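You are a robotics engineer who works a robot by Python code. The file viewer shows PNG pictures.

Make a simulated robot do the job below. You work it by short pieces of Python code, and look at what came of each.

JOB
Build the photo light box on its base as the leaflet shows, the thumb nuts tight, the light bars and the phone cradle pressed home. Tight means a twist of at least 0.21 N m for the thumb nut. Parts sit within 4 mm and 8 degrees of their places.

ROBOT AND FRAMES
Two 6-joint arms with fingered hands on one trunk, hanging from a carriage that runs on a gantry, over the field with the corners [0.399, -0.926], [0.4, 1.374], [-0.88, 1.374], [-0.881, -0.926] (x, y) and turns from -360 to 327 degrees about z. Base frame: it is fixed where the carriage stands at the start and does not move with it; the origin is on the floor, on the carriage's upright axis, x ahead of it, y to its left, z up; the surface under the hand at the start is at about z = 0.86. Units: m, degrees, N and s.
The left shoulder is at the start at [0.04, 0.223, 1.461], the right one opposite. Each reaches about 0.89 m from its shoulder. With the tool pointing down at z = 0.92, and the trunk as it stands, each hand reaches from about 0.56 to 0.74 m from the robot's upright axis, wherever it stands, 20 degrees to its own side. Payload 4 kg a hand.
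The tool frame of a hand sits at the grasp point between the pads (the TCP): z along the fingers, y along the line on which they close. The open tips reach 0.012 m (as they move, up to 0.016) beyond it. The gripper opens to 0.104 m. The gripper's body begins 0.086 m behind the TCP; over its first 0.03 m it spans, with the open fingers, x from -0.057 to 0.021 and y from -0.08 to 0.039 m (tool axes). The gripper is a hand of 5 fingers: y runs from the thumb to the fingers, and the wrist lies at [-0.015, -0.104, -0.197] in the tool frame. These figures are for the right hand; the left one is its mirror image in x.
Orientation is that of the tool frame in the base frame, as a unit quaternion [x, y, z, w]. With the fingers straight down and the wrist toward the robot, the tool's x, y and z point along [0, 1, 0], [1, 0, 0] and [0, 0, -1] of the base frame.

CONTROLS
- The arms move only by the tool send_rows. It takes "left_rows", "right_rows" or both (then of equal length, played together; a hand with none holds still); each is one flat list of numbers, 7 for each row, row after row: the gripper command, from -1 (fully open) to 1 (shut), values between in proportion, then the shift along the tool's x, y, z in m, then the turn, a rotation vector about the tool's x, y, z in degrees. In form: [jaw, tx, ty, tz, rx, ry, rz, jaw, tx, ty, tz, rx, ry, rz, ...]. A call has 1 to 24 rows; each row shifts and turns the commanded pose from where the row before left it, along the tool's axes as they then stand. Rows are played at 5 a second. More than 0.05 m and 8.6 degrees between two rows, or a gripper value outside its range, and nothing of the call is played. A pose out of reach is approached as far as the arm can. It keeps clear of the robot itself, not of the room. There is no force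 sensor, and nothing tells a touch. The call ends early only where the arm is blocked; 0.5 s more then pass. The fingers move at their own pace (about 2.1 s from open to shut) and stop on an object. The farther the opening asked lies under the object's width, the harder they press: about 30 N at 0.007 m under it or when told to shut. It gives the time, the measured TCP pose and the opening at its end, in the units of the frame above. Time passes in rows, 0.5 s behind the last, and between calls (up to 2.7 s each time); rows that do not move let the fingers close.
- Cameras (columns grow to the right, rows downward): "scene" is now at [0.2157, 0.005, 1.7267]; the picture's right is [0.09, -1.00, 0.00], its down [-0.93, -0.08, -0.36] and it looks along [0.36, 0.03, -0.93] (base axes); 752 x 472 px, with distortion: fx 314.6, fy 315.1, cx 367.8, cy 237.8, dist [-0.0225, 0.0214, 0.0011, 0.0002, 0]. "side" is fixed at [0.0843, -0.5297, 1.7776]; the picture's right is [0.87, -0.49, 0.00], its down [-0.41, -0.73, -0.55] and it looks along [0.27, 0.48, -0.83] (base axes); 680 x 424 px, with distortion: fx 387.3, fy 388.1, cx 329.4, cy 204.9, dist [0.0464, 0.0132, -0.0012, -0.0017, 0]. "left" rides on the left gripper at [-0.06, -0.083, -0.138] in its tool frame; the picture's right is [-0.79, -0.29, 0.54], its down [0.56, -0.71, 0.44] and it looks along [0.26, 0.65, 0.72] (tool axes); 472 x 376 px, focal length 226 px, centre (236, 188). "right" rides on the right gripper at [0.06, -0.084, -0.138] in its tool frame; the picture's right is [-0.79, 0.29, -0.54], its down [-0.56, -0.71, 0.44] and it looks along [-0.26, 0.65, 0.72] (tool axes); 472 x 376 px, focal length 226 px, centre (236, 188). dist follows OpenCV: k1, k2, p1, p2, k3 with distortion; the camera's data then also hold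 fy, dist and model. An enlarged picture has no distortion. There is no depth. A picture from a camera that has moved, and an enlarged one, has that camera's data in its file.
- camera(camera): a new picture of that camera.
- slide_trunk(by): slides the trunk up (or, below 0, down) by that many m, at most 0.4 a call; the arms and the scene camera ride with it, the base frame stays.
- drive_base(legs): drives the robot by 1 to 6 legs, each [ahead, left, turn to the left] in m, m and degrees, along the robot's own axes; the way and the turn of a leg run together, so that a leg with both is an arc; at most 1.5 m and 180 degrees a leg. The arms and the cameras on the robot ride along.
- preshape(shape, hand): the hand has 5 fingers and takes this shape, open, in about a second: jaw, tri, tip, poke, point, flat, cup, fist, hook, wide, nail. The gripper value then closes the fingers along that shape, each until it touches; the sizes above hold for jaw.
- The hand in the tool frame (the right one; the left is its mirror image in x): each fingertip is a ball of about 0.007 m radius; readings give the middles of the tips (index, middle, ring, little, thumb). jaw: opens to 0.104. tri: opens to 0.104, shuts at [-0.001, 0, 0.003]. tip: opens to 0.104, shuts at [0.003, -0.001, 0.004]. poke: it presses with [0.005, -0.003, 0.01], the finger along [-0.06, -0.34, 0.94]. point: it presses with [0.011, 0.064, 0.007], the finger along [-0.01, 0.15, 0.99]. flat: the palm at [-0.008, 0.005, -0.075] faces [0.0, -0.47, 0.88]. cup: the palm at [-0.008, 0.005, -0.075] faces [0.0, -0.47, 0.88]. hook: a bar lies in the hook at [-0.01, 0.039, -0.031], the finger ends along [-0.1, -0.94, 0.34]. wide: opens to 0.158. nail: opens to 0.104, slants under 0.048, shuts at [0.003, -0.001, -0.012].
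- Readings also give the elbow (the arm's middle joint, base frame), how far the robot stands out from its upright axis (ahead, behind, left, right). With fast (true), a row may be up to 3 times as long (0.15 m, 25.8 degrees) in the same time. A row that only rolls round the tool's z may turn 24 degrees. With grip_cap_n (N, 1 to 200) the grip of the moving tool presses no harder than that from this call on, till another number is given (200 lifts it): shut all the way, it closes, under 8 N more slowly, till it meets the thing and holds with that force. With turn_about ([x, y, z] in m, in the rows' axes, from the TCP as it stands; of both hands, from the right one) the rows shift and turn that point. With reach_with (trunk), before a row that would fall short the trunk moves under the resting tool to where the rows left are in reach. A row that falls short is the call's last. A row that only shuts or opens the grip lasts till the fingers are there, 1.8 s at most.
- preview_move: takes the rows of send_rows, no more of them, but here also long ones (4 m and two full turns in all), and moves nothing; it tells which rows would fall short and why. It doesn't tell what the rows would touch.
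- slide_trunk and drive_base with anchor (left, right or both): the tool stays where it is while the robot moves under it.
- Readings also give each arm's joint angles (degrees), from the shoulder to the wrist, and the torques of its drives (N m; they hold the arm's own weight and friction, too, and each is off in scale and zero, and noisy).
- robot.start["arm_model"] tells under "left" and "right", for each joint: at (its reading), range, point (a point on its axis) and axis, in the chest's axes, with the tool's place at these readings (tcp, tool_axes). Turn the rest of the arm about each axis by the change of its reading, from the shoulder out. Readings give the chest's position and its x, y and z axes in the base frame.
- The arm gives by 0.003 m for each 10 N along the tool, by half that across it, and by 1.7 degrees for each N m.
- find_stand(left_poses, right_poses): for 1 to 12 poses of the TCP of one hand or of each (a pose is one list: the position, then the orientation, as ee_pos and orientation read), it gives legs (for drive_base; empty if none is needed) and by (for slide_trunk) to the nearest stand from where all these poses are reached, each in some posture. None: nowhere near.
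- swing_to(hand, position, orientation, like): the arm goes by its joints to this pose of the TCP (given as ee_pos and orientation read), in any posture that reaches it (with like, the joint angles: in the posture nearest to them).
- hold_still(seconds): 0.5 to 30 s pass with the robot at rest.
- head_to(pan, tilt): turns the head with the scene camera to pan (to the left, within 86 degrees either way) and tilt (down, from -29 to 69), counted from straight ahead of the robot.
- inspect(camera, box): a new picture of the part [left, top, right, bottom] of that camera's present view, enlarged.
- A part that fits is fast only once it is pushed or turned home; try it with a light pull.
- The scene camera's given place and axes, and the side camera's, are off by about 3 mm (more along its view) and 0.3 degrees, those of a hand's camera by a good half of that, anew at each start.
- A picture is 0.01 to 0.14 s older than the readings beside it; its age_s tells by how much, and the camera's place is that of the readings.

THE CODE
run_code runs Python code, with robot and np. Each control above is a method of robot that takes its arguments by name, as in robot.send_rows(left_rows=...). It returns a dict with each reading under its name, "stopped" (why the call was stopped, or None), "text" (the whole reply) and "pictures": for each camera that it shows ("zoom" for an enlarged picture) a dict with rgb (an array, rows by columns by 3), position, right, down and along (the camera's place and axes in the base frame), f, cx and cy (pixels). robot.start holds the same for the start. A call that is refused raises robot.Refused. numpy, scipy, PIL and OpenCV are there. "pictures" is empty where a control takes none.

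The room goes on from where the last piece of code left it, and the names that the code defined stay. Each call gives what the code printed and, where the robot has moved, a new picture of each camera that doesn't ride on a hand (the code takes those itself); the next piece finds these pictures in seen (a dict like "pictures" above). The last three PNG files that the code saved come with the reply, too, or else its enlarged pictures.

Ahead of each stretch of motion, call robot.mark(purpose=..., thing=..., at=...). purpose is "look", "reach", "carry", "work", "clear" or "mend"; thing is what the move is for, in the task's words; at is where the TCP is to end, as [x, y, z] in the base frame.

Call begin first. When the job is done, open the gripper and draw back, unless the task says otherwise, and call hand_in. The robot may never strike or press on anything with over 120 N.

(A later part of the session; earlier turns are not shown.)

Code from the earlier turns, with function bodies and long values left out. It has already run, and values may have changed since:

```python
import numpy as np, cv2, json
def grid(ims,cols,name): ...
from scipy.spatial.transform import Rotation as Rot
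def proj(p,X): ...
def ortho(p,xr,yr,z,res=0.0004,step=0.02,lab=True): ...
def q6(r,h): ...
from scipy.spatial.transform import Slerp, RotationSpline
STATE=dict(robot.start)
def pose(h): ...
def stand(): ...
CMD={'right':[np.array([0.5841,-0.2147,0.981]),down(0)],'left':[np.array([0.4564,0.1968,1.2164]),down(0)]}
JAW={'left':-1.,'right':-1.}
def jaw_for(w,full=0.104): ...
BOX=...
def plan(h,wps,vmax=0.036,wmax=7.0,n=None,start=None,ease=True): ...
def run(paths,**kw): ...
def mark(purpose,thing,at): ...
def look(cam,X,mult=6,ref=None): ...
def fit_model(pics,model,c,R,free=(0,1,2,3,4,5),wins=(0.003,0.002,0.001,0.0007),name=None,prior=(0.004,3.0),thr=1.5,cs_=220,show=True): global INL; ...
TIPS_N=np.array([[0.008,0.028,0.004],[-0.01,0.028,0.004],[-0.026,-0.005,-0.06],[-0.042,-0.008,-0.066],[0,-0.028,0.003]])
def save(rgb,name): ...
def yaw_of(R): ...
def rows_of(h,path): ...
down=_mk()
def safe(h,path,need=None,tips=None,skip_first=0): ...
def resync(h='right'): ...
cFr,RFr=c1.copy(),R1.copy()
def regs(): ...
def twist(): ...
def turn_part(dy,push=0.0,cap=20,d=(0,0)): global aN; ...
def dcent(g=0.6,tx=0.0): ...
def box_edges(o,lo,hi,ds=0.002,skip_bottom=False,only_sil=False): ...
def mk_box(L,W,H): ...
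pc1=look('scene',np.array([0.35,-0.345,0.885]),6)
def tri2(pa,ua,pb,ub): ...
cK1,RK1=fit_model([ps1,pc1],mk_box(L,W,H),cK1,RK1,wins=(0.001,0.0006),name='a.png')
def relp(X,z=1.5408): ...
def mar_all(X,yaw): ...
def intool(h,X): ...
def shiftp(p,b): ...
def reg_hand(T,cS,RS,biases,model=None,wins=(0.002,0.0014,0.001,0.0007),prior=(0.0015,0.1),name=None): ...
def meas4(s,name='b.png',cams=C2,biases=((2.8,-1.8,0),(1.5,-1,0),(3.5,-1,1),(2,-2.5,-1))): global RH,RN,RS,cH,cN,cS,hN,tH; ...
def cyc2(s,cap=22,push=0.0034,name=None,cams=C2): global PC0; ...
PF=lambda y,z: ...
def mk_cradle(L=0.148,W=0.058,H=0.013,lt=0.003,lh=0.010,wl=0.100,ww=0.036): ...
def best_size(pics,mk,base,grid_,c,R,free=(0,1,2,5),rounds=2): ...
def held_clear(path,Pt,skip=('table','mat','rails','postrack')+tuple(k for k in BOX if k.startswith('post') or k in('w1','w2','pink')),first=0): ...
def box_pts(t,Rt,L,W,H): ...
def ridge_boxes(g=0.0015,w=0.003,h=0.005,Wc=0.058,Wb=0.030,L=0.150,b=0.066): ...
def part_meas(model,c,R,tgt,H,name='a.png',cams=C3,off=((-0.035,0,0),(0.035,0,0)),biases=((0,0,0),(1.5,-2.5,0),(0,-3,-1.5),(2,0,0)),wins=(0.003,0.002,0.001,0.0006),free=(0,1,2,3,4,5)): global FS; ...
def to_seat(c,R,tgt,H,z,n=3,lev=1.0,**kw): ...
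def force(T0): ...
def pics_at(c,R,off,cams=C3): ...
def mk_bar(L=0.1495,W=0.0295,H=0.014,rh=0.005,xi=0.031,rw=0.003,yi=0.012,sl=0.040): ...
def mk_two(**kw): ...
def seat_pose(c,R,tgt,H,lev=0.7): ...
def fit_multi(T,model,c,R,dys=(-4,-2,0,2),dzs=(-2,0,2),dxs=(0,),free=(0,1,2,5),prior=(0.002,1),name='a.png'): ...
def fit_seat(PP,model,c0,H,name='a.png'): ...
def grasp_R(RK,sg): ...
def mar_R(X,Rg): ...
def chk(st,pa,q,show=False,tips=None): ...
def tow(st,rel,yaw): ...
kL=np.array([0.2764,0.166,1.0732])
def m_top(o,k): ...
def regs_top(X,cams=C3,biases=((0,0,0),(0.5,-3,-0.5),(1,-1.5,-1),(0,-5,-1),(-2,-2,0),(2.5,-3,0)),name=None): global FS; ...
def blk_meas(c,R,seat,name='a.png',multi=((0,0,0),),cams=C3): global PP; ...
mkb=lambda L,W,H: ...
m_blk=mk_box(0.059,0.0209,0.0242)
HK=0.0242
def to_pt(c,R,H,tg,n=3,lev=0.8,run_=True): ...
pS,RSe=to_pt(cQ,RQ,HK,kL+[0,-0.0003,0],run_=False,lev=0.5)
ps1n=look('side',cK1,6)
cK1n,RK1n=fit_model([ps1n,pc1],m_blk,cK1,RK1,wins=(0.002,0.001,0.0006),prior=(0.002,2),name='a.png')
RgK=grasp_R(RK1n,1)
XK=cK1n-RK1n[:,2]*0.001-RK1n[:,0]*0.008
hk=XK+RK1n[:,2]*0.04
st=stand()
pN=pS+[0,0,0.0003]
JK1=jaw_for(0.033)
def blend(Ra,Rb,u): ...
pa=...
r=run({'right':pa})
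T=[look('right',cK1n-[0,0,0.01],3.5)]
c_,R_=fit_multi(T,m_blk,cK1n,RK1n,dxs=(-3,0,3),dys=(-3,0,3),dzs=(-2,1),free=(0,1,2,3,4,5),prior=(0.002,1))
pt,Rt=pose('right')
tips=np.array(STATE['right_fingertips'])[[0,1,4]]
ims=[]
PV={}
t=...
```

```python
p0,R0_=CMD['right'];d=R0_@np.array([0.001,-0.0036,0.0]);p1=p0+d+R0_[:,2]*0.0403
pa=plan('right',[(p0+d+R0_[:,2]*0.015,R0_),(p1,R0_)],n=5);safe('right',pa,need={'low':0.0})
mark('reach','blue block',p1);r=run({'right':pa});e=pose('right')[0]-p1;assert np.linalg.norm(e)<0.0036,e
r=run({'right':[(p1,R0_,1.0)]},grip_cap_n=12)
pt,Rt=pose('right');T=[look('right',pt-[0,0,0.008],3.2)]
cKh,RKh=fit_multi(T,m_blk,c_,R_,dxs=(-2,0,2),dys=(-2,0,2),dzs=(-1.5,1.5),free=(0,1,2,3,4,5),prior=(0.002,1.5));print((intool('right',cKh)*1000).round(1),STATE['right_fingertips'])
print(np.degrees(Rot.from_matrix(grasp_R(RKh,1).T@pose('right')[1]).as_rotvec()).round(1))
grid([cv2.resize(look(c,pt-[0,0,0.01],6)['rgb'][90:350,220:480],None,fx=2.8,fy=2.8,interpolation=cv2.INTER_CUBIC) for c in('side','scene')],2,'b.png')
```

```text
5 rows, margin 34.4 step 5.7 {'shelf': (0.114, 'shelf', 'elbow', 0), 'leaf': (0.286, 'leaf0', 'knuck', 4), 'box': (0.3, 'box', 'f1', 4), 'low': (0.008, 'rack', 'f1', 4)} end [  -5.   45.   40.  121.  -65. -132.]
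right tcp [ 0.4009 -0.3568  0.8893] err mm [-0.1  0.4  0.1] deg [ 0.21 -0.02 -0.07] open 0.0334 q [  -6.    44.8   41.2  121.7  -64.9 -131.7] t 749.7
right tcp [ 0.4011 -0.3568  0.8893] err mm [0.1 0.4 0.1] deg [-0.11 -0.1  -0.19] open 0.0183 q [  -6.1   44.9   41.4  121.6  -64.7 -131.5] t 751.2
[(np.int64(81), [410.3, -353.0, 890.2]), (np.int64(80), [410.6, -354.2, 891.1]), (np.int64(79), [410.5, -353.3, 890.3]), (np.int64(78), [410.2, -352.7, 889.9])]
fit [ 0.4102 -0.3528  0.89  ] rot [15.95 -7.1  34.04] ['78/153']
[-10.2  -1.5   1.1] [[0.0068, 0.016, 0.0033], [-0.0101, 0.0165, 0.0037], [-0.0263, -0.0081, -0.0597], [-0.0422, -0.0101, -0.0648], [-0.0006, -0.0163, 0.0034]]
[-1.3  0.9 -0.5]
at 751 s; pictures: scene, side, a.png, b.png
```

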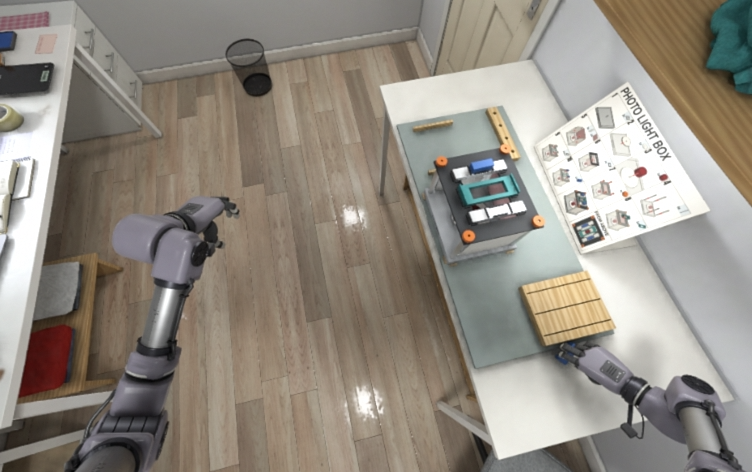

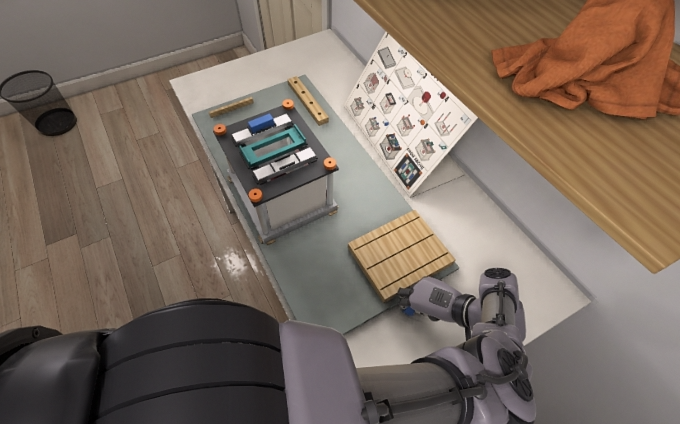

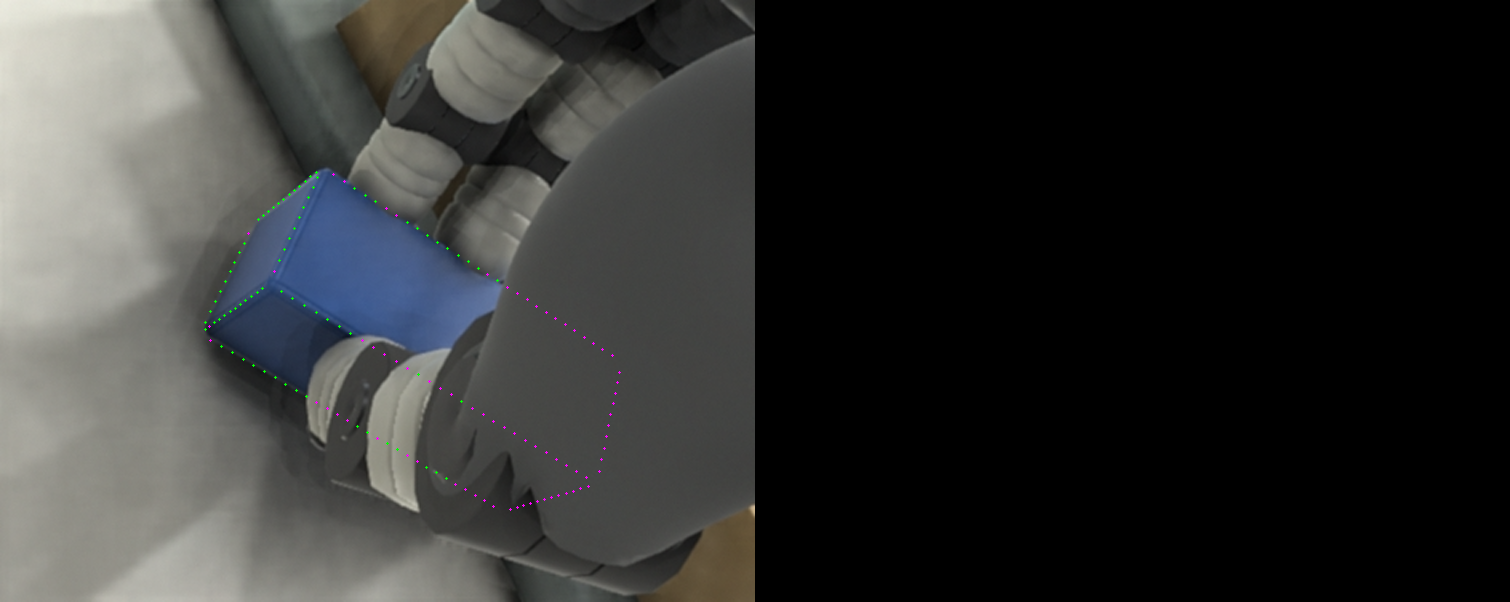

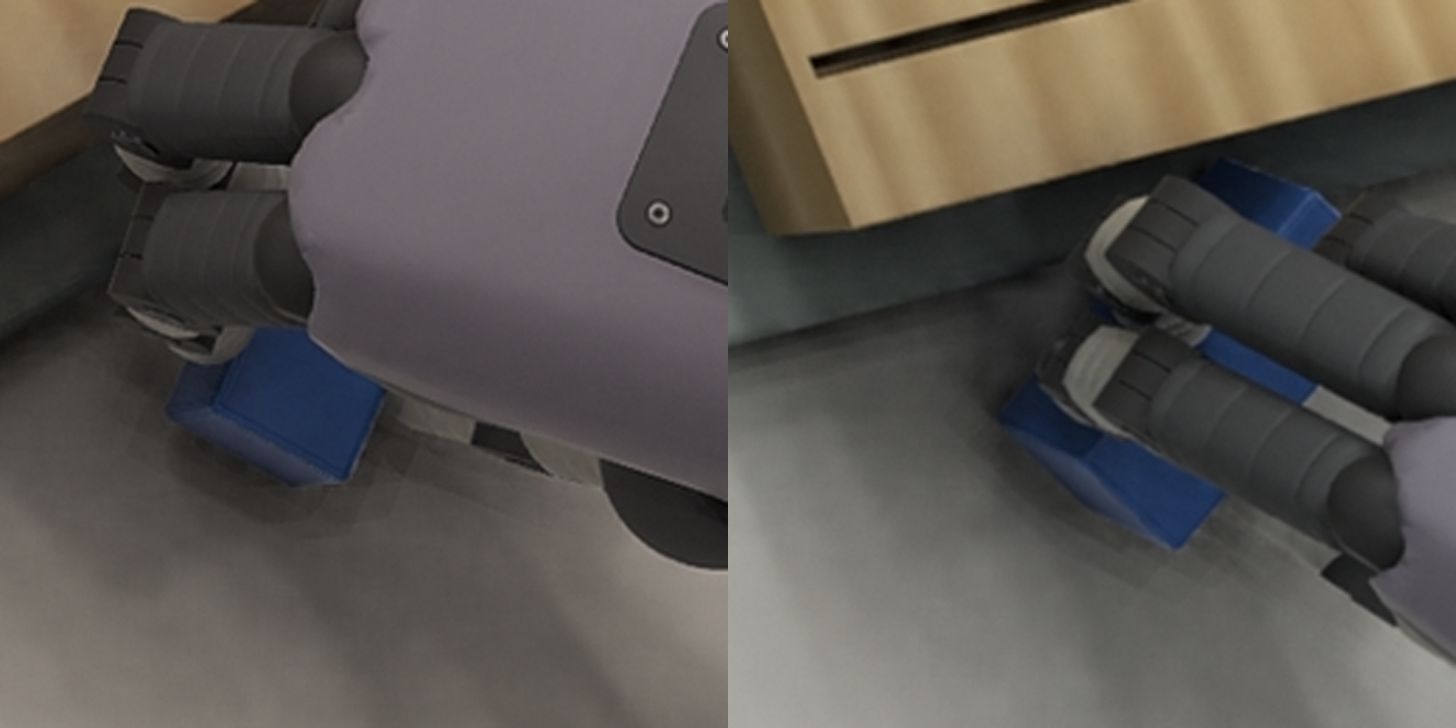

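```python
regs_top(kL,cams=('scene','side'));cKL,RKL=blk_meas(kL+[0,0,HK],RFr,kL,cams=('scene','side'),name='b.png')
tK=np.array([-0.0092,-0.0025,-0.001]);RtK=grasp_R(np.eye(3),1).T
p0,R0_=CMD['right'];Rg=down(90);kR=np.array([0.2761,0.0338,1.0732])
ph=kR+[0,0,HK+0.017]-Rg@tK-[0,0.0025,0.0005]
pa=plan('right',[(p0-R0_[:,2]*0.05,R0_),([0.375,-0.215,1.01],blend(Rg,R0_,0.6)),([0.295,-0.075,1.132],blend(Rg,R0_,0.15)),([ph[0]+0.002,ph[1]-0.012,1.136],Rg),(ph,Rg)],vmax=0.036)
safe('right',pa,need={'box':0.005,'low':0.0});hc=held_clear(pa,box_pts(tK,RtK,0.06,0.022,0.025),first=2);print(hc);t=robot.preview_move(right_rows=rows_of('right',pa[:24]))['text'];print(t[:100])
assert hc[0]>0.004 and len(pa)<=24 and t.startswith('every row')
mark('carry','blue block',ph);r=run({'right':pa});assert not r['stopped']
pt,Rt=pose('right');print(STATE['right_fingertips'])
regs_top(kR)
cQ,RQ=blk_meas(pt+Rt@tK+[0,0.002,0],Rt@RtK,kR,multi=[(x,y,z) for x in(-1.5,1.5) for y in(-2,0,2) for z in(-1.5,1.5)])
```

```text
camera off by [ 0.2 -0.9 -2.3] [ 0.09 -0.01 -0.22]
  camera off by [ 0.1  0.9 -1.5] [ 0.06 -0.02 -0.19]
fit [0.2762 0.1658 1.0971] rot [ 0.36 -0.36  0.96] ['127/153', '107/153']
bottom - seat mm [-0.09 -0.06 -0.27] rot [ 0.36 -0.36  1.08]
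22 rows, margin 29.0 step 16.0 {'shelf': (0.081, 'shelf', 'fore0', 4), 'leaf': (0.247, 'leaf0', 'f1', 8), 'box': (0.021, 'partRR', 'f1', 21), 'low': (0.017, 'table', 'f4', 0)} end [ 23.   8.  88.  19. -76. -17.]
(0.0089, 'partRR', 21)
every row is in reach
right fingertips at the last pose, as now bent (base frame): [[0.26, 0.05, 1.1
right tcp [0.2669 0.0345 1.1139] err mm [0.  0.7 1. ] deg [0.   0.23 0.11] open 0.0183 q [ 23.1   7.7  87.9  19.  -75.7 -17.4] t 756.0
[[0.0068, 0.016, 0.0033], [-0.0102, 0.015, 0.004], [-0.0269, -0.0043, -0.0665], [-0.0432, -0.0077, -0.0709], [0.0008, -0.0164, 0.0028]]
  hand camera off by [ 0.2 -3.3 -1.1] [-0.05  0.19 -0.22] inl 1129
  camera off by [ 0.2 -0.7 -2.6] [ 0.04 -0.02 -0.21]
  camera off by [ 0.2  1.2 -1.8] [ 0.05 -0.   -0.16]
fit [0.2761 0.0339 1.1127] rot [ 0.57  1.18 -3.19] ['76/153', '77/153', '54/153']
bottom - seat mm [-0.53  0.32 15.27] rot [ 0.57  1.18 -3.07]
at 756 s; pictures: scene, side, b.png, a.png
```

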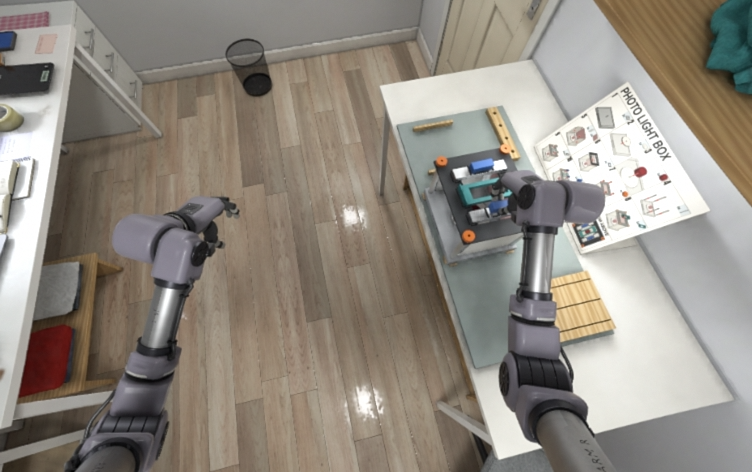

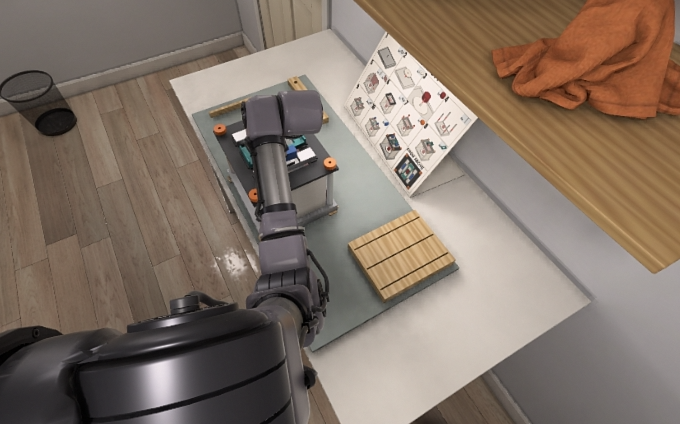

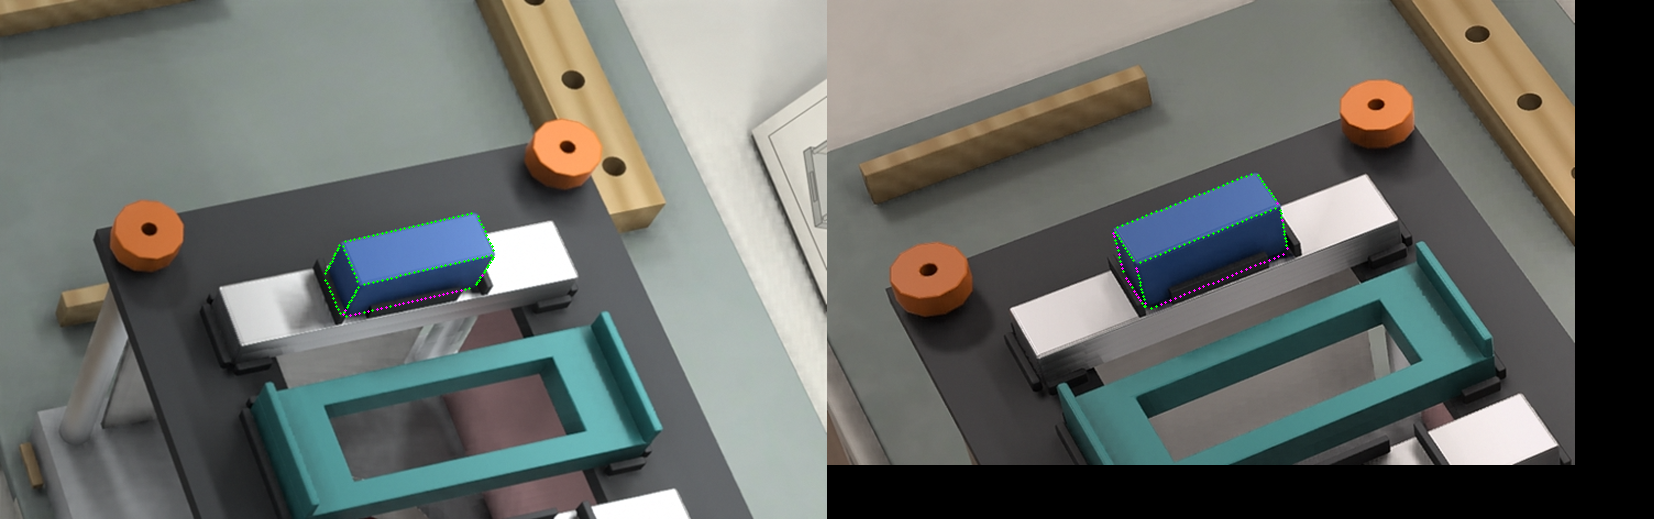

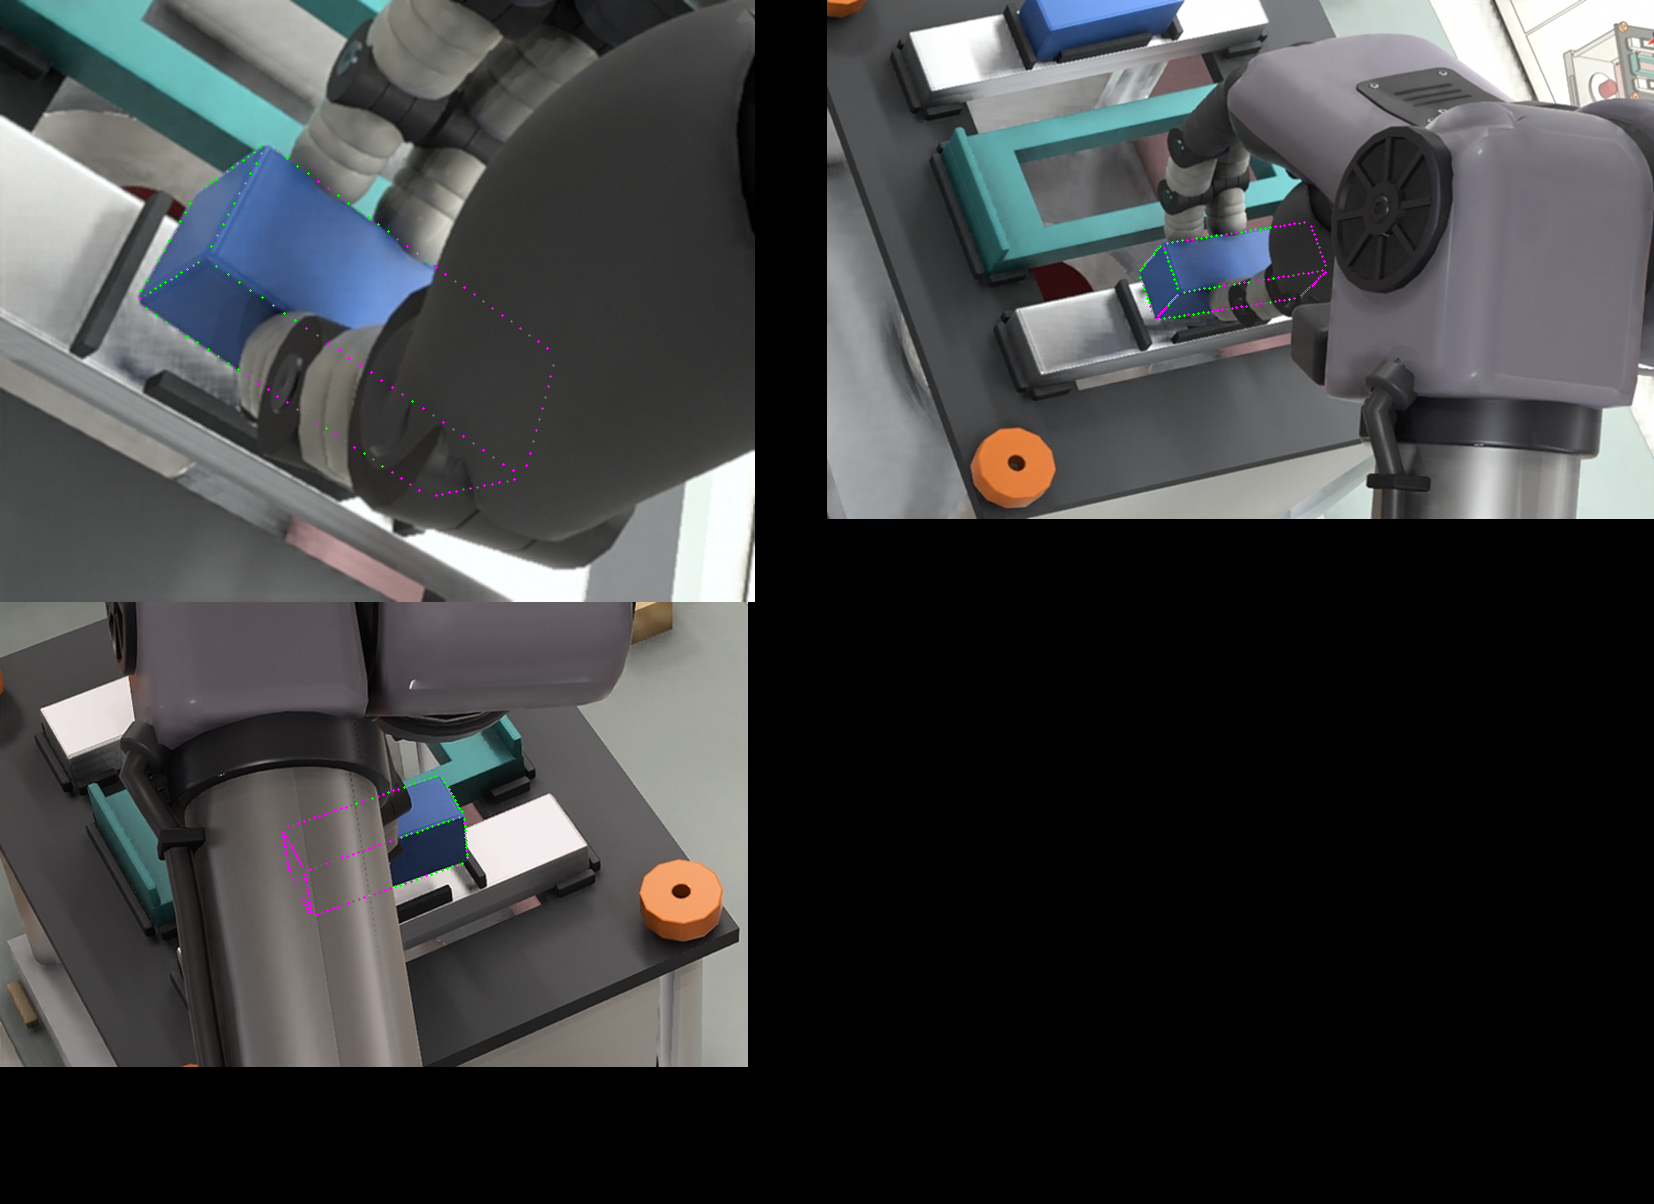

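```python
print(cQ, kR, HK)
print(pose('right'))
print(CMD, JAW)
```

```text
[0.2761 0.0339 1.1127] [0.2761 0.0338 1.0732] 0.0242
(array([0.2669, 0.0345, 1.1139]), array([[-1.   , -0.002, -0.004],
       [-0.002,  1.   , -0.   ],
       [ 0.004,  0.   , -1.   ]]))
{'right': [array([0.2669, 0.0338, 1.1129]), array([[-1.,  0.,  0.],
       [ 0.,  1.,  0.],
       [ 0.,  0., -1.]])], 'left': [array([-0.3912,  0.1103,  1.1235]), array([[-0.9219,  0.3874, -0.    ],
       [ 0.3874,  0.9219,  0.    ],
       [ 0.    , -0.    , -1.    ]])]} {'left': -0.1923076923076923, 'right': 1.0}
at 756 s; pictures: none, as the robot has not moved
```

```python
mark('carry','the second blue block onto the right light bar',[0.267,0.0338,1.098])
cE,RE=to_pt(cQ,RQ,HK,kR+[0,0,0.0088])
regs_top(kR)
cQ,RQ=blk_meas(cE,RE,kR,multi=[(x,y,0) for x in(-1,1) for y in(-1,1)])
T0=np.array(STATE['right_joint torques'])
pS,RSe=to_pt(cQ,RQ,HK,kR,run_=False,lev=0.5)
print(pS,CMD['right'][0],yaw_of(RSe))
```

```text
right tcp [0.2677 0.0331 1.1069] err mm [ 0.6 -0.1  0.6] deg [ 0.12 -0.2   0.14] open 0.0188 q [ 23.    7.8  87.3  19.6 -75.6 -20.9] t 757.0
  hand camera off by [ 0.  -2.3 -0.4] [-0.22  0.14 -0.14] inl 1119
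  camera off by [ 0.2 -0.6 -2.5] [ 0.04 -0.01 -0.21]
  camera off by [ 0.2  1.3 -1.9] [ 0.06  0.01 -0.15]
fit [0.2767 0.0326 1.1071] rot [-0.36 -0.23 -0.65] ['78/153', '80/153', '52/153']
bottom - seat mm [ 0.66 -1.38  9.67] rot [-0.36 -0.23 -0.53]
[0.2664 0.0344 1.0966] [0.2671 0.0332 1.1063] 93.6025067814979
at 757 s; pictures: scene, side, a.png
```

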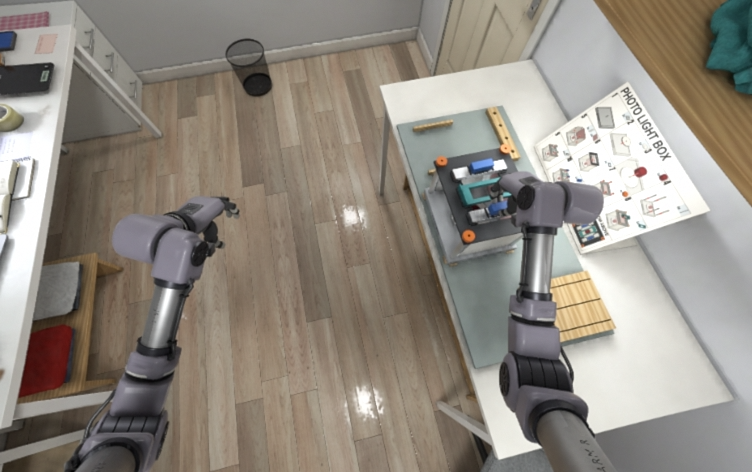

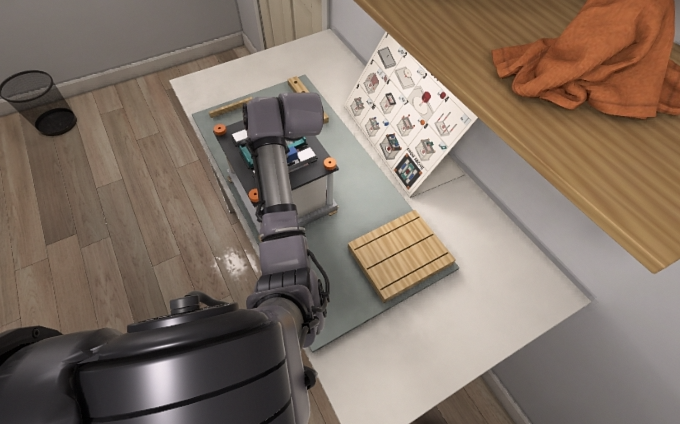

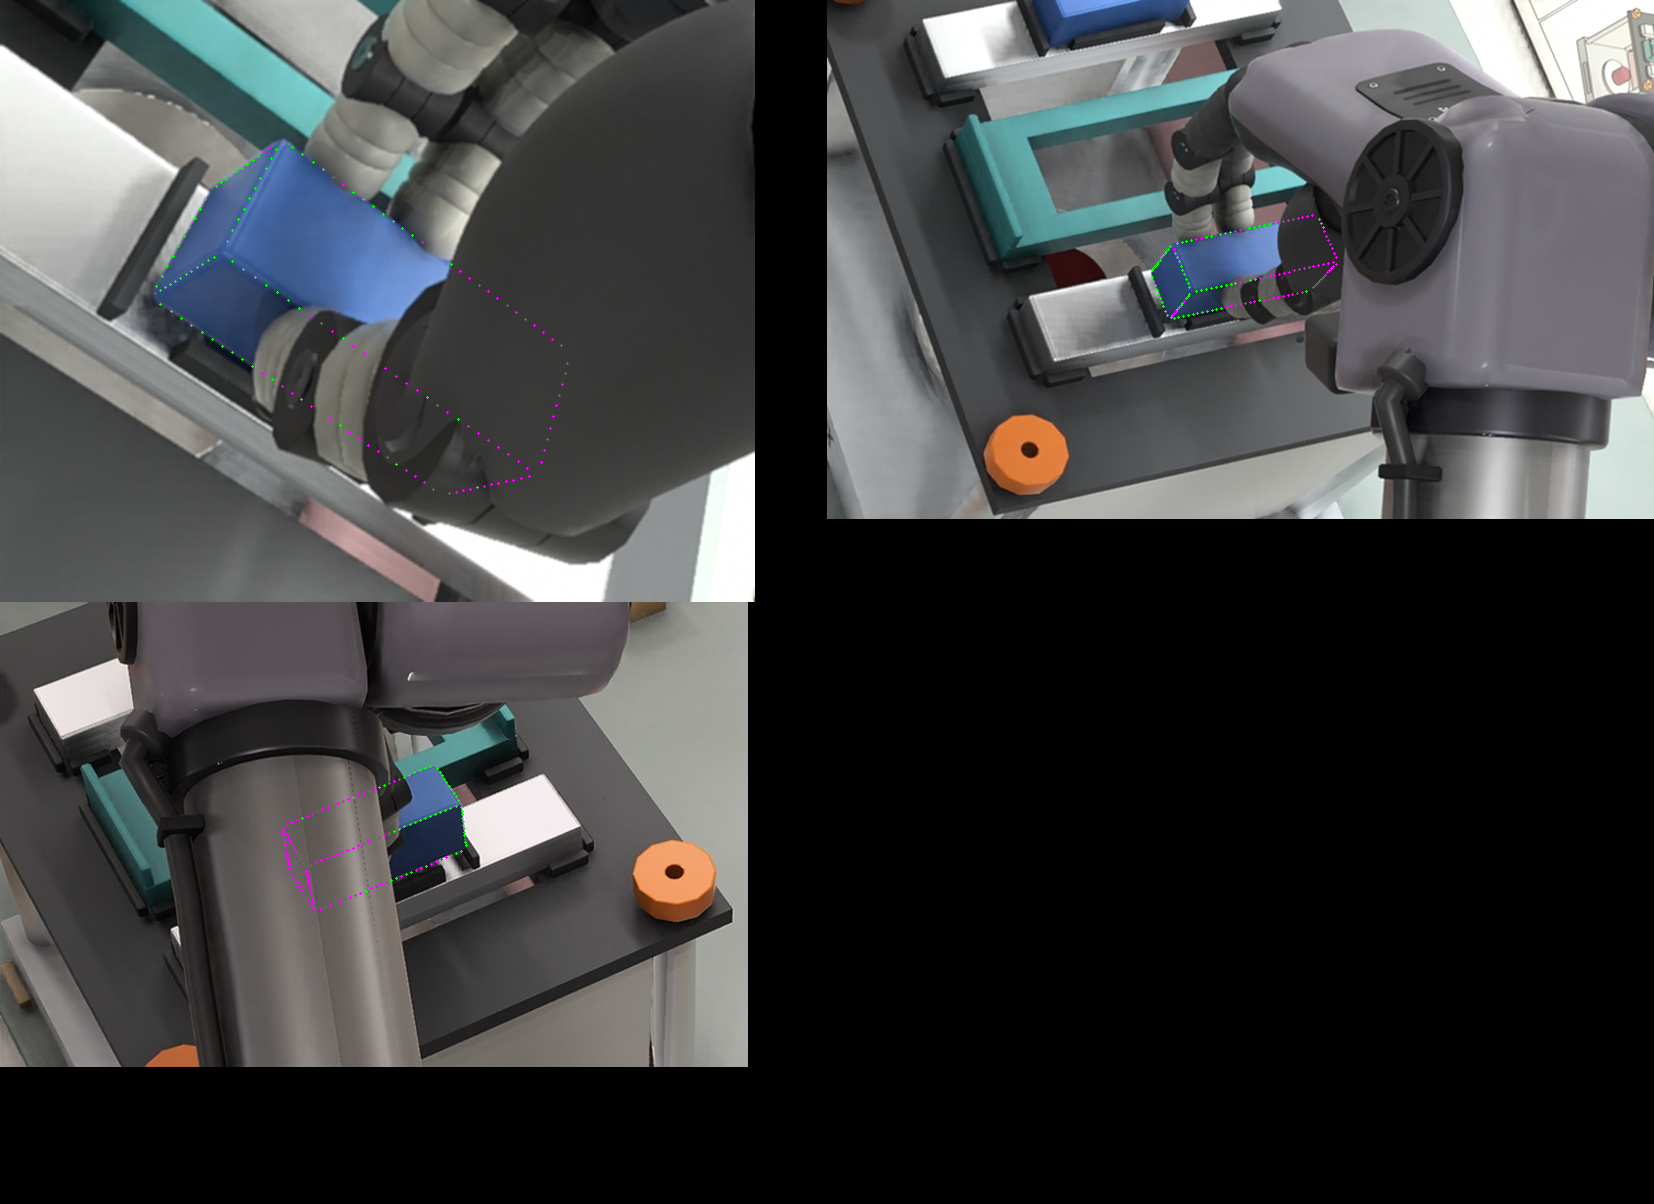

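```python
pS2=pS+np.array([0,-0.0001,0])
path=[(pS2+[0,0,z/1000],RSe,1.0) for z in (8.8,7,4.5,2,0,-0.5)]
r=run({'right':path})
print(r['stopped'],force(T0))
regs_top(kR)
cQ,RQ=blk_meas(kR+[0,0,HK],RFr,kR,multi=[(x,y,0) for x in(-1,1) for y in(-1,1)])
```

```text
right tcp [0.2665 0.0359 1.0965] err mm [0.1 1.6 0.4] deg [ 0.15  0.27 -0.17] open 0.019 q [ 23.    7.9  85.5  20.6 -74.  -21.9] t 758.4
force [-0.   0.8 -1.7] twist 0.192 +- 0.075
None [-0.036   0.7686 -1.6767  0.0131 -0.0144  0.1924]
  hand camera off by [ 0.  -2.7 -0.8] [-0.16  0.14 -0.13] inl 1098
  camera off by [ 0.2 -0.6 -2.5] [ 0.05 -0.   -0.21]
  camera off by [ 0.2  1.3 -1.9] [ 0.04 -0.   -0.16]
fit [0.2764 0.0342 1.0974] rot [ 0.69 -0.86  1.  ] ['74/153', '69/153', '47/153']
bottom - seat mm [0.66 0.68 0.01] rot [ 0.69 -0.86  1.12]
at 758 s; pictures: scene, side, a.png
```

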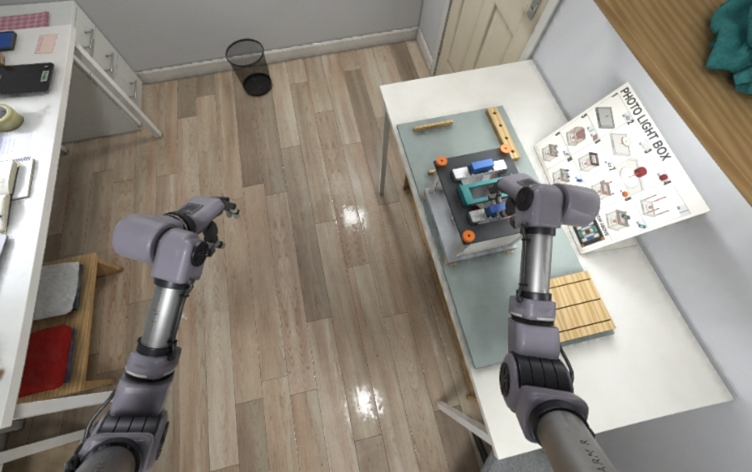

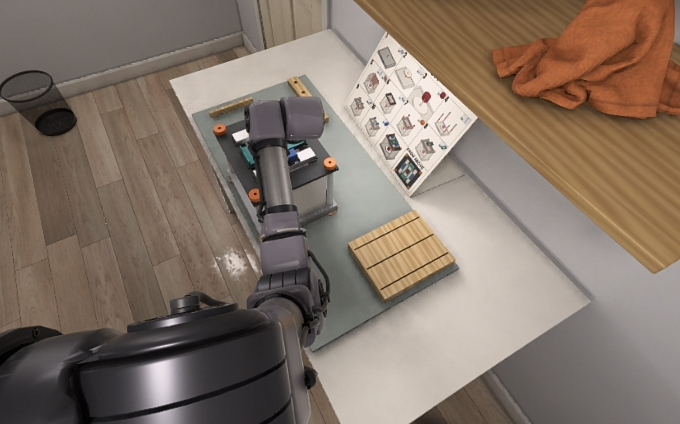

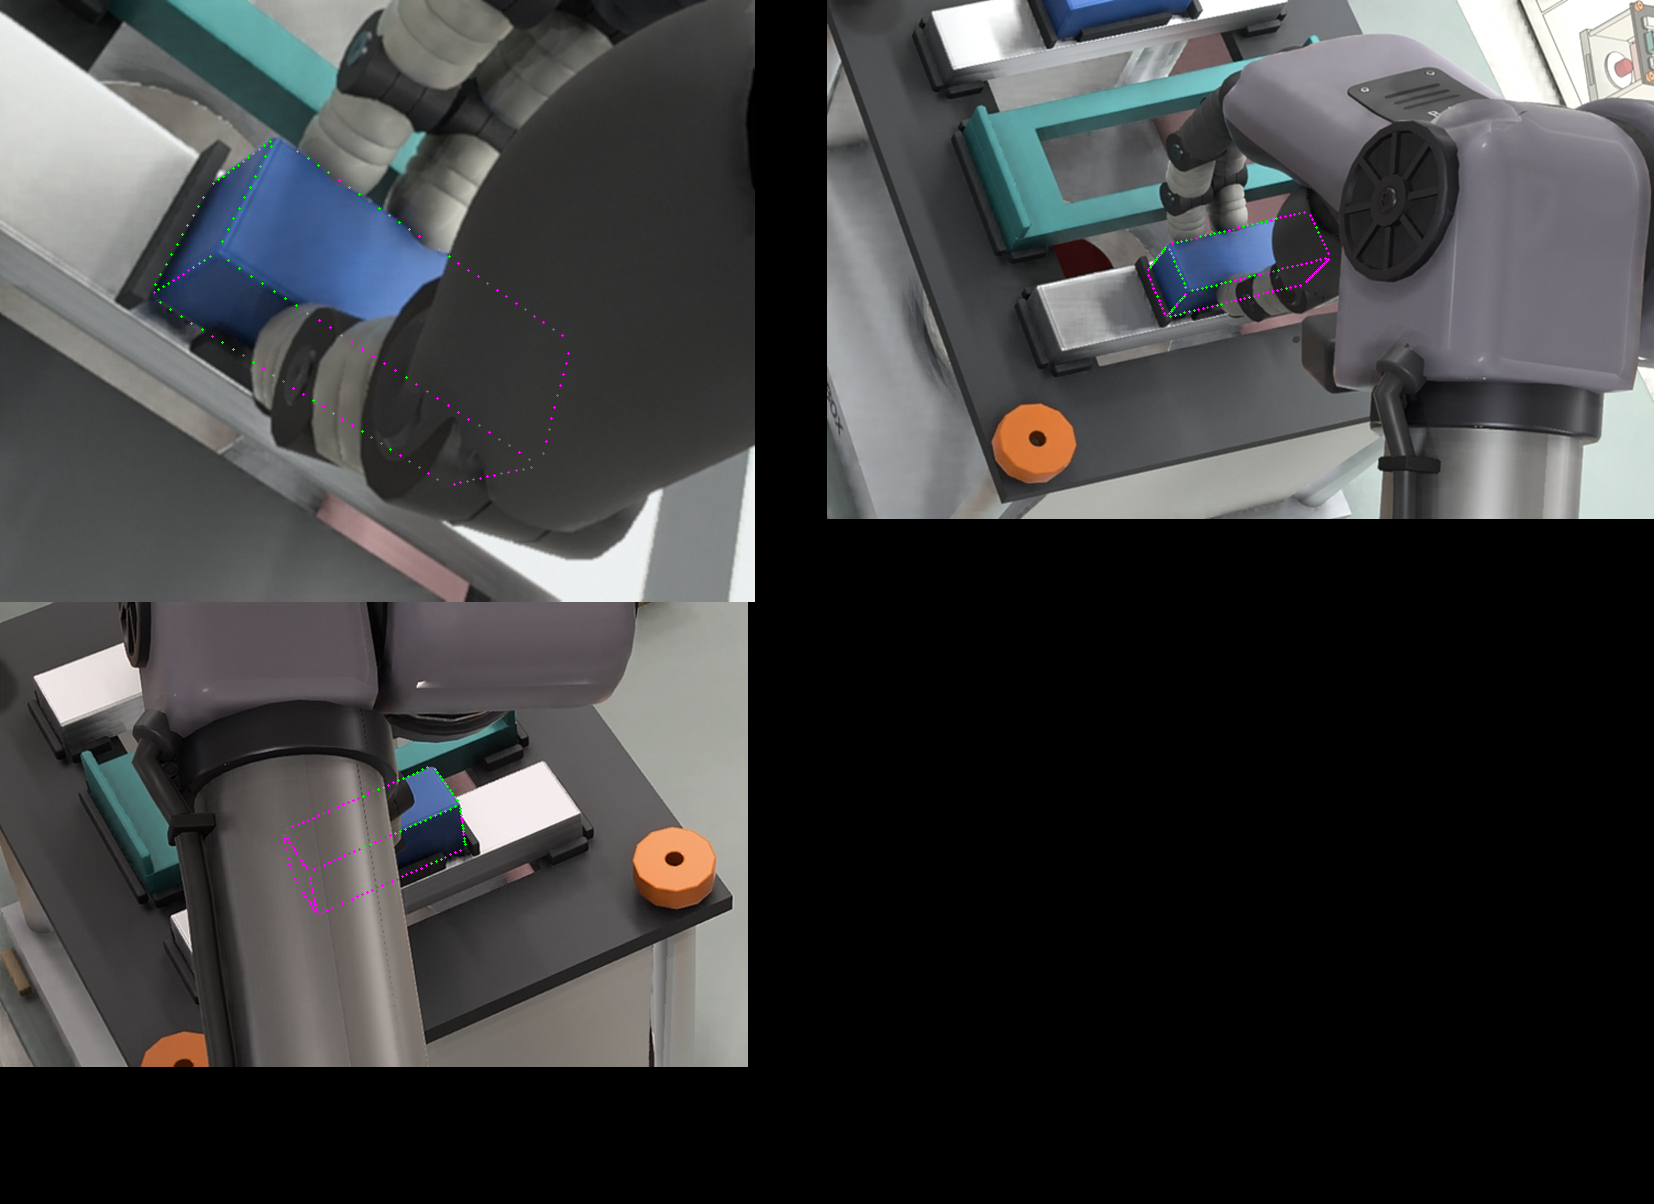

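```python
pR=pS2+np.array([0,-0.0006,0])
j33=jaw_for(0.033)
st0=(pR+[0,0,0.0003],RSe,j33)
for end,yw in [((0.15,-0.12,1.13),80),((0.10,-0.05,1.14),80),((0.08,-0.08,1.13),75),((0.05,0.0,1.14),75)]:
    wps=[(pR+[0,0,0.02],RSe,j33),(pR+[-0.004,-0.004,0.045],RSe,jaw_for(0.04)),(np.array([0.21,0.0,1.155]),down(88),jaw_for(0.06)),(np.array(end),down(yw),jaw_for(0.07))]
    pth=plan('right',wps,start=st0)
    try: safe('right',pth,skip_first=4)
    except Exception as e: print(end,e)
print(BOX.keys() if isinstance(BOX,dict) else BOX)
```

```text
13 rows, margin 13.4 step 6.4 {'shelf': (0.129, 'shelf', 'wmotor', 4), 'leaf': (0.382, 'leaf1', 'f1', 4), 'box': (0.048, 'partRR', 'f0', 4), 'low': (0.256, 'table', 'f0', 12)} end [ -5. -10. 127.  -3. -85. -12.]
12 rows, margin -7.7 step 7.4 {'shelf': (0.129, 'shelf', 'wmotor', 4), 'leaf': (0.383, 'leaf1', 'f1', 4), 'box': (0.05, 'partRR', 'f0', 4), 'low': (0.264, 'table', 'f0', 11)} end [  4. -23. 116. -16. -82. -18.]
(0.1, -0.05, 1.14) unsafe []
13 rows, margin -37.0 step 7.4 {'shelf': (0.129, 'shelf', 'wmotor', 4), 'leaf': (0.383, 'leaf1', 'f1', 4), 'box': (0.05, 'partRR', 'f0', 4), 'low': (0.253, 'table', 'f0', 12)} end [ -3. -23. 120. -24. -77. -19.]
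(0.08, -0.08, 1.13) unsafe []
14 rows, margin -58.8 step 8.0 {'shelf': (0.129, 'shelf', 'wmotor', 4), 'leaf': (0.381, 'leaf1', 'f1', 4), 'box': (0.048, 'partRR', 'f0', 4), 'low': (0.259, 'table', 'f0', 13)} end [  8. -23. 106. -31. -75. -13.]
(0.05, 0.0, 1.14) unsafe []
dict_keys(['shelf', 'table', 'base', 'postrack', 'rack', 'wall', 'leaf0', 'leaf1', 'leaf2', 'leaf3', 'leaf4', 'leaf5', 'postNR', 'postFR', 'postNL', 'postFL', 'w1', 'w2', 'pink', 'rails', 'top', 'box', 'mat', 'nutFL', 'nutFR', 'nutNL', 'nutNR', 'partCr', 'partLipN', 'partLipF', 'partBL', 'partRL', 'partBR', 'partRR', 'partKL'])
at 758 s; pictures: none, as the robot has not moved
```

```python
for end,yw in [((0.15,-0.12,1.13),80),((0.19,-0.15,1.14),80),((0.2,-0.17,1.13),80),((0.22,-0.17,1.14),85)]:
    wps=[(pR+[0,0,0.02],RSe,j33),(pR+[-0.002,-0.004,0.045],RSe,jaw_for(0.04)),(np.array([(0.265+end[0])/2+0.005,-0.03,1.158]),down(88),jaw_for(0.06)),(np.array(end),down(yw),jaw_for(0.07))]
    pth=plan('right',wps,start=st0)
    try:
        safe('right',pth,skip_first=4); safe('right',pth,skip_first=len(pth)-1)
    except Exception as e: print(end,e)
```

```text
12 rows, margin 13.4 step 9.4 {'shelf': (0.128, 'shelf', 'wmotor', 4), 'leaf': (0.381, 'leaf1', 'f1', 4), 'box': (0.05, 'partRR', 'f0', 4), 'low': (0.256, 'table', 'f0', 11)} end [ -5. -10. 127.  -3. -85. -12.]
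12 rows, margin 13.4 step 9.4 {'shelf': (0.264, 'shelf', 'wmotor', 11), 'leaf': (0.472, 'leaf0', 'f1', 11), 'box': (0.084, 'nutNR', 'f0', 11), 'low': (0.256, 'table', 'f0', 11)} end [ -5. -10. 127.  -3. -85. -12.]
13 rows, margin 12.2 step 8.8 {'shelf': (0.128, 'shelf', 'wmotor', 4), 'leaf': (0.379, 'leaf1', 'f1', 4), 'box': (0.047, 'partRR', 'f0', 4), 'low': (0.264, 'table', 'f0', 4)} end [ -9.   6. 132.   9. -86.  -3.]
13 rows, margin 12.2 step 8.8 {'shelf': (0.222, 'shelf', 'wmotor', 12), 'leaf': (0.444, 'leaf0', 'f1', 12), 'box': (0.113, 'nutNR', 'f0', 12), 'low': (0.266, 'table', 'f0', 12)} end [ -9.   6. 132.   9. -86.  -3.]
13 rows, margin 11.2 step 9.3 {'shelf': (0.128, 'shelf', 'wmotor', 4), 'leaf': (0.381, 'leaf1', 'f1', 4), 'box': (0.049, 'partRR', 'f0', 4), 'low': (0.256, 'table', 'f0', 12)} end [-14.  12. 133.  12. -81.   1.]
13 rows, margin 11.2 step 9.3 {'shelf': (0.214, 'shelf', 'wmotor', 12), 'leaf': (0.433, 'leaf0', 'f1', 12), 'box': (0.126, 'nutNR', 'f0', 12), 'low': (0.256, 'table', 'f0', 12)} end [-14.  12. 133.  12. -81.   1.]
13 rows, margin 11.2 step 8.7 {'shelf': (0.128, 'shelf', 'wmotor', 4), 'leaf': (0.381, 'leaf1', 'f1', 4), 'box': (0.049, 'partRR', 'f0', 4), 'low': (0.258, 'rack', 'f1', 12)} end [-14.  23. 133.  22. -78.   4.]
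13 rows, margin 11.2 step 8.7 {'shelf': (0.183, 'shelf', 'wmotor', 12), 'leaf': (0.421, 'leaf2', 'knuck', 12), 'box': (0.132, 'nutNR', 'f0', 12), 'low': (0.258, 'rack', 'f1', 12)} end [-14.  23. 133.  22. -78.   4.]
at 758 s; pictures: none, as the robot has not moved
```

```python
r=run({'right':[(pR+[0,0,z/1000],RSe,1.0) for z in (-2,-3,0.3)]+[(pR+[0,0,0.0003],RSe,j33)]})
print(r['stopped'],STATE['right_opening'] if 'right_opening' in STATE else '')
if not r['stopped']:
    end=(0.2,-0.17,1.13)
    wps=[(pR+[0,0,0.02],RSe,j33),(pR+[-0.002,-0.004,0.045],RSe,jaw_for(0.04)),(np.array([0.2375,-0.03,1.158]),down(88),jaw_for(0.06)),(np.array(end),down(80),jaw_for(0.09))]
    pth=plan('right',wps)
    safe('right',pth,skip_first=4)
    pv=robot.preview_move(right_rows=rows_of('right',pth));print(pv['text'][:300])
    mark('clear','the second blue block and the light box',end)
    r=run({'right':pth});print(r['stopped'])
```

```text
right tcp [0.2668 0.0362 1.0969] err mm [ 0.4  2.5 -0. ] deg [ 0.15  0.27 -0.17] open 0.0341 q [ 23.    7.9  85.5  20.6 -74.1 -21.9] t 760.4
None 0.0341
13 rows, margin 11.2 step 9.3 {'shelf': (0.128, 'shelf', 'wmotor', 4), 'leaf': (0.381, 'leaf1', 'f1', 4), 'box': (0.048, 'partRR', 'f0', 4), 'low': (0.255, 'table', 'f0', 12)} end [-14.  12. 133.  12. -81.   1.]
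every row is in reach
right fingertips at the last pose, as now bent (base frame): [[0.196, -0.146, 1.127], [0.214, -0.149, 1.127], [0.224, -0.181, 1.187], [0.24, -0.186, 1.194], [0.195, -0.195, 1.128]]
right tcp [ 0.2005 -0.1681  1.1312] err mm [0.5 1.9 1.2] deg [ 0.1  -0.12 -0.21] open 0.085 q [-13.1  11.8 132.9  12.2 -81.8   1.4] t 763.5
None
at 763 s; pictures: scene, side
```

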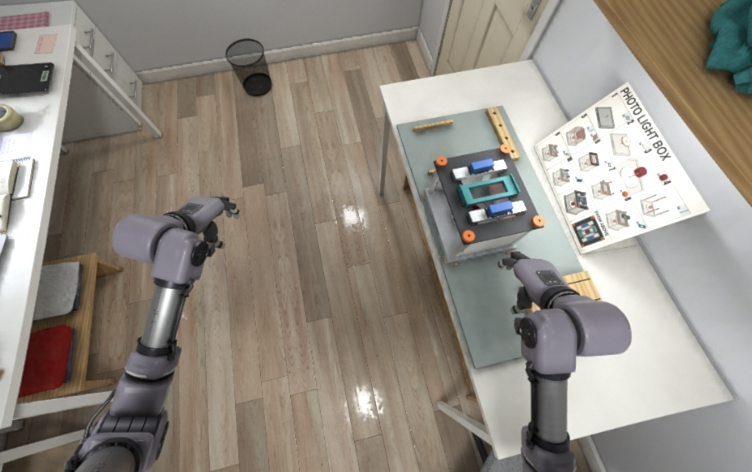

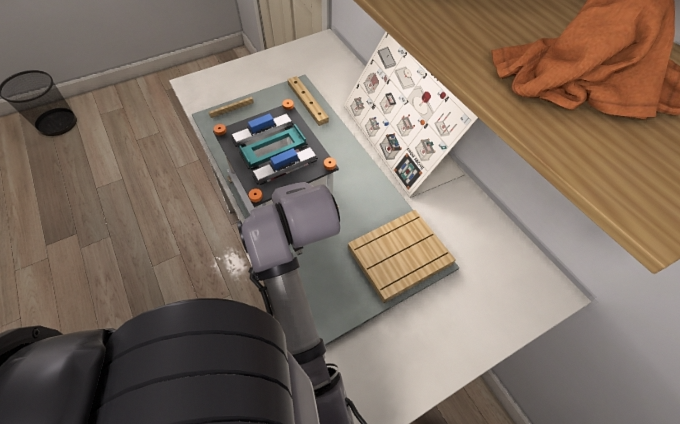

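```python
regs_top(kR,cams=('scene','side'))
cQ,RQ=blk_meas(kR+[0,0,HK],RFr,kR,multi=[(x,y,0) for x in(-1,1) for y in(-1,1)],cams=('scene','side'),name='a.png')
try:
    print(kL)
    regs_top(kL,cams=('scene','side'))
    blk_meas(kL+[0,0,HK],RFr,kL,multi=[(x,y,0) for x in(-1,1) for y in(-1,1)],cams=('scene','side'),name=None)
except Exception as e: print(e)
from PIL import Image
a=robot.inspect(camera='scene',box=[410,135,560,275])['pictures']['zoom']['rgb']
b=robot.inspect(camera='side',box=[200,85,355,215])['pictures']['zoom']['rgb']
c=robot.camera(camera='right')['pictures']['right']['rgb']
d=robot.camera(camera='left')['pictures']['left']['rgb']
print(a.shape,b.shape)
ims=[Image.fromarray(x) for x in (a,b)]
W=sum(i.width for i in ims);H=max(i.height for i in ims)
im=Image.new('RGB',(W,H+376));x=0
for i in ims: im.paste(i,(x,0));x+=i.width
im.paste(Image.fromarray(c),(0,H));im.paste(Image.fromarray(d),(480,H))
im.save('b.png')
e=robot.inspect(camera='scene',box=[530,80,712,256])['pictures']['zoom']['rgb']
Image.fromarray(e).resize((e.shape[1]*2,e.shape[0]*2),Image.LANCZOS).save('c.png')
```

```text
camera off by [-0.1 -0.6 -2.2] [ 0.07 -0.02 -0.22]
  camera off by [ 0.2  1.2 -1.8] [ 0.    0.04 -0.17]
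fit [0.2765 0.034  1.0973] rot [ 1.49 -0.19  0.89] ['116/153', '116/153']
bottom - seat mm [ 0.5   0.81 -0.05] rot [ 1.49 -0.19  1.01]
[0.2764 0.166  1.0732]
  camera off by [ 0.  -0.5 -2.4] [ 0.08 -0.01 -0.21]
  camera off by [ 0.1  0.9 -1.5] [ 0.04 -0.01 -0.19]
fit [0.2762 0.1659 1.097 ] rot [ 0.34 -0.34  0.99] ['125/153', '109/153']
bottom - seat mm [-0.06  0.02 -0.36] rot [ 0.34 -0.33  1.1 ]
(472, 752, 3) (423, 680, 3)
at 763 s; pictures: a.png, b.png, c.png
```

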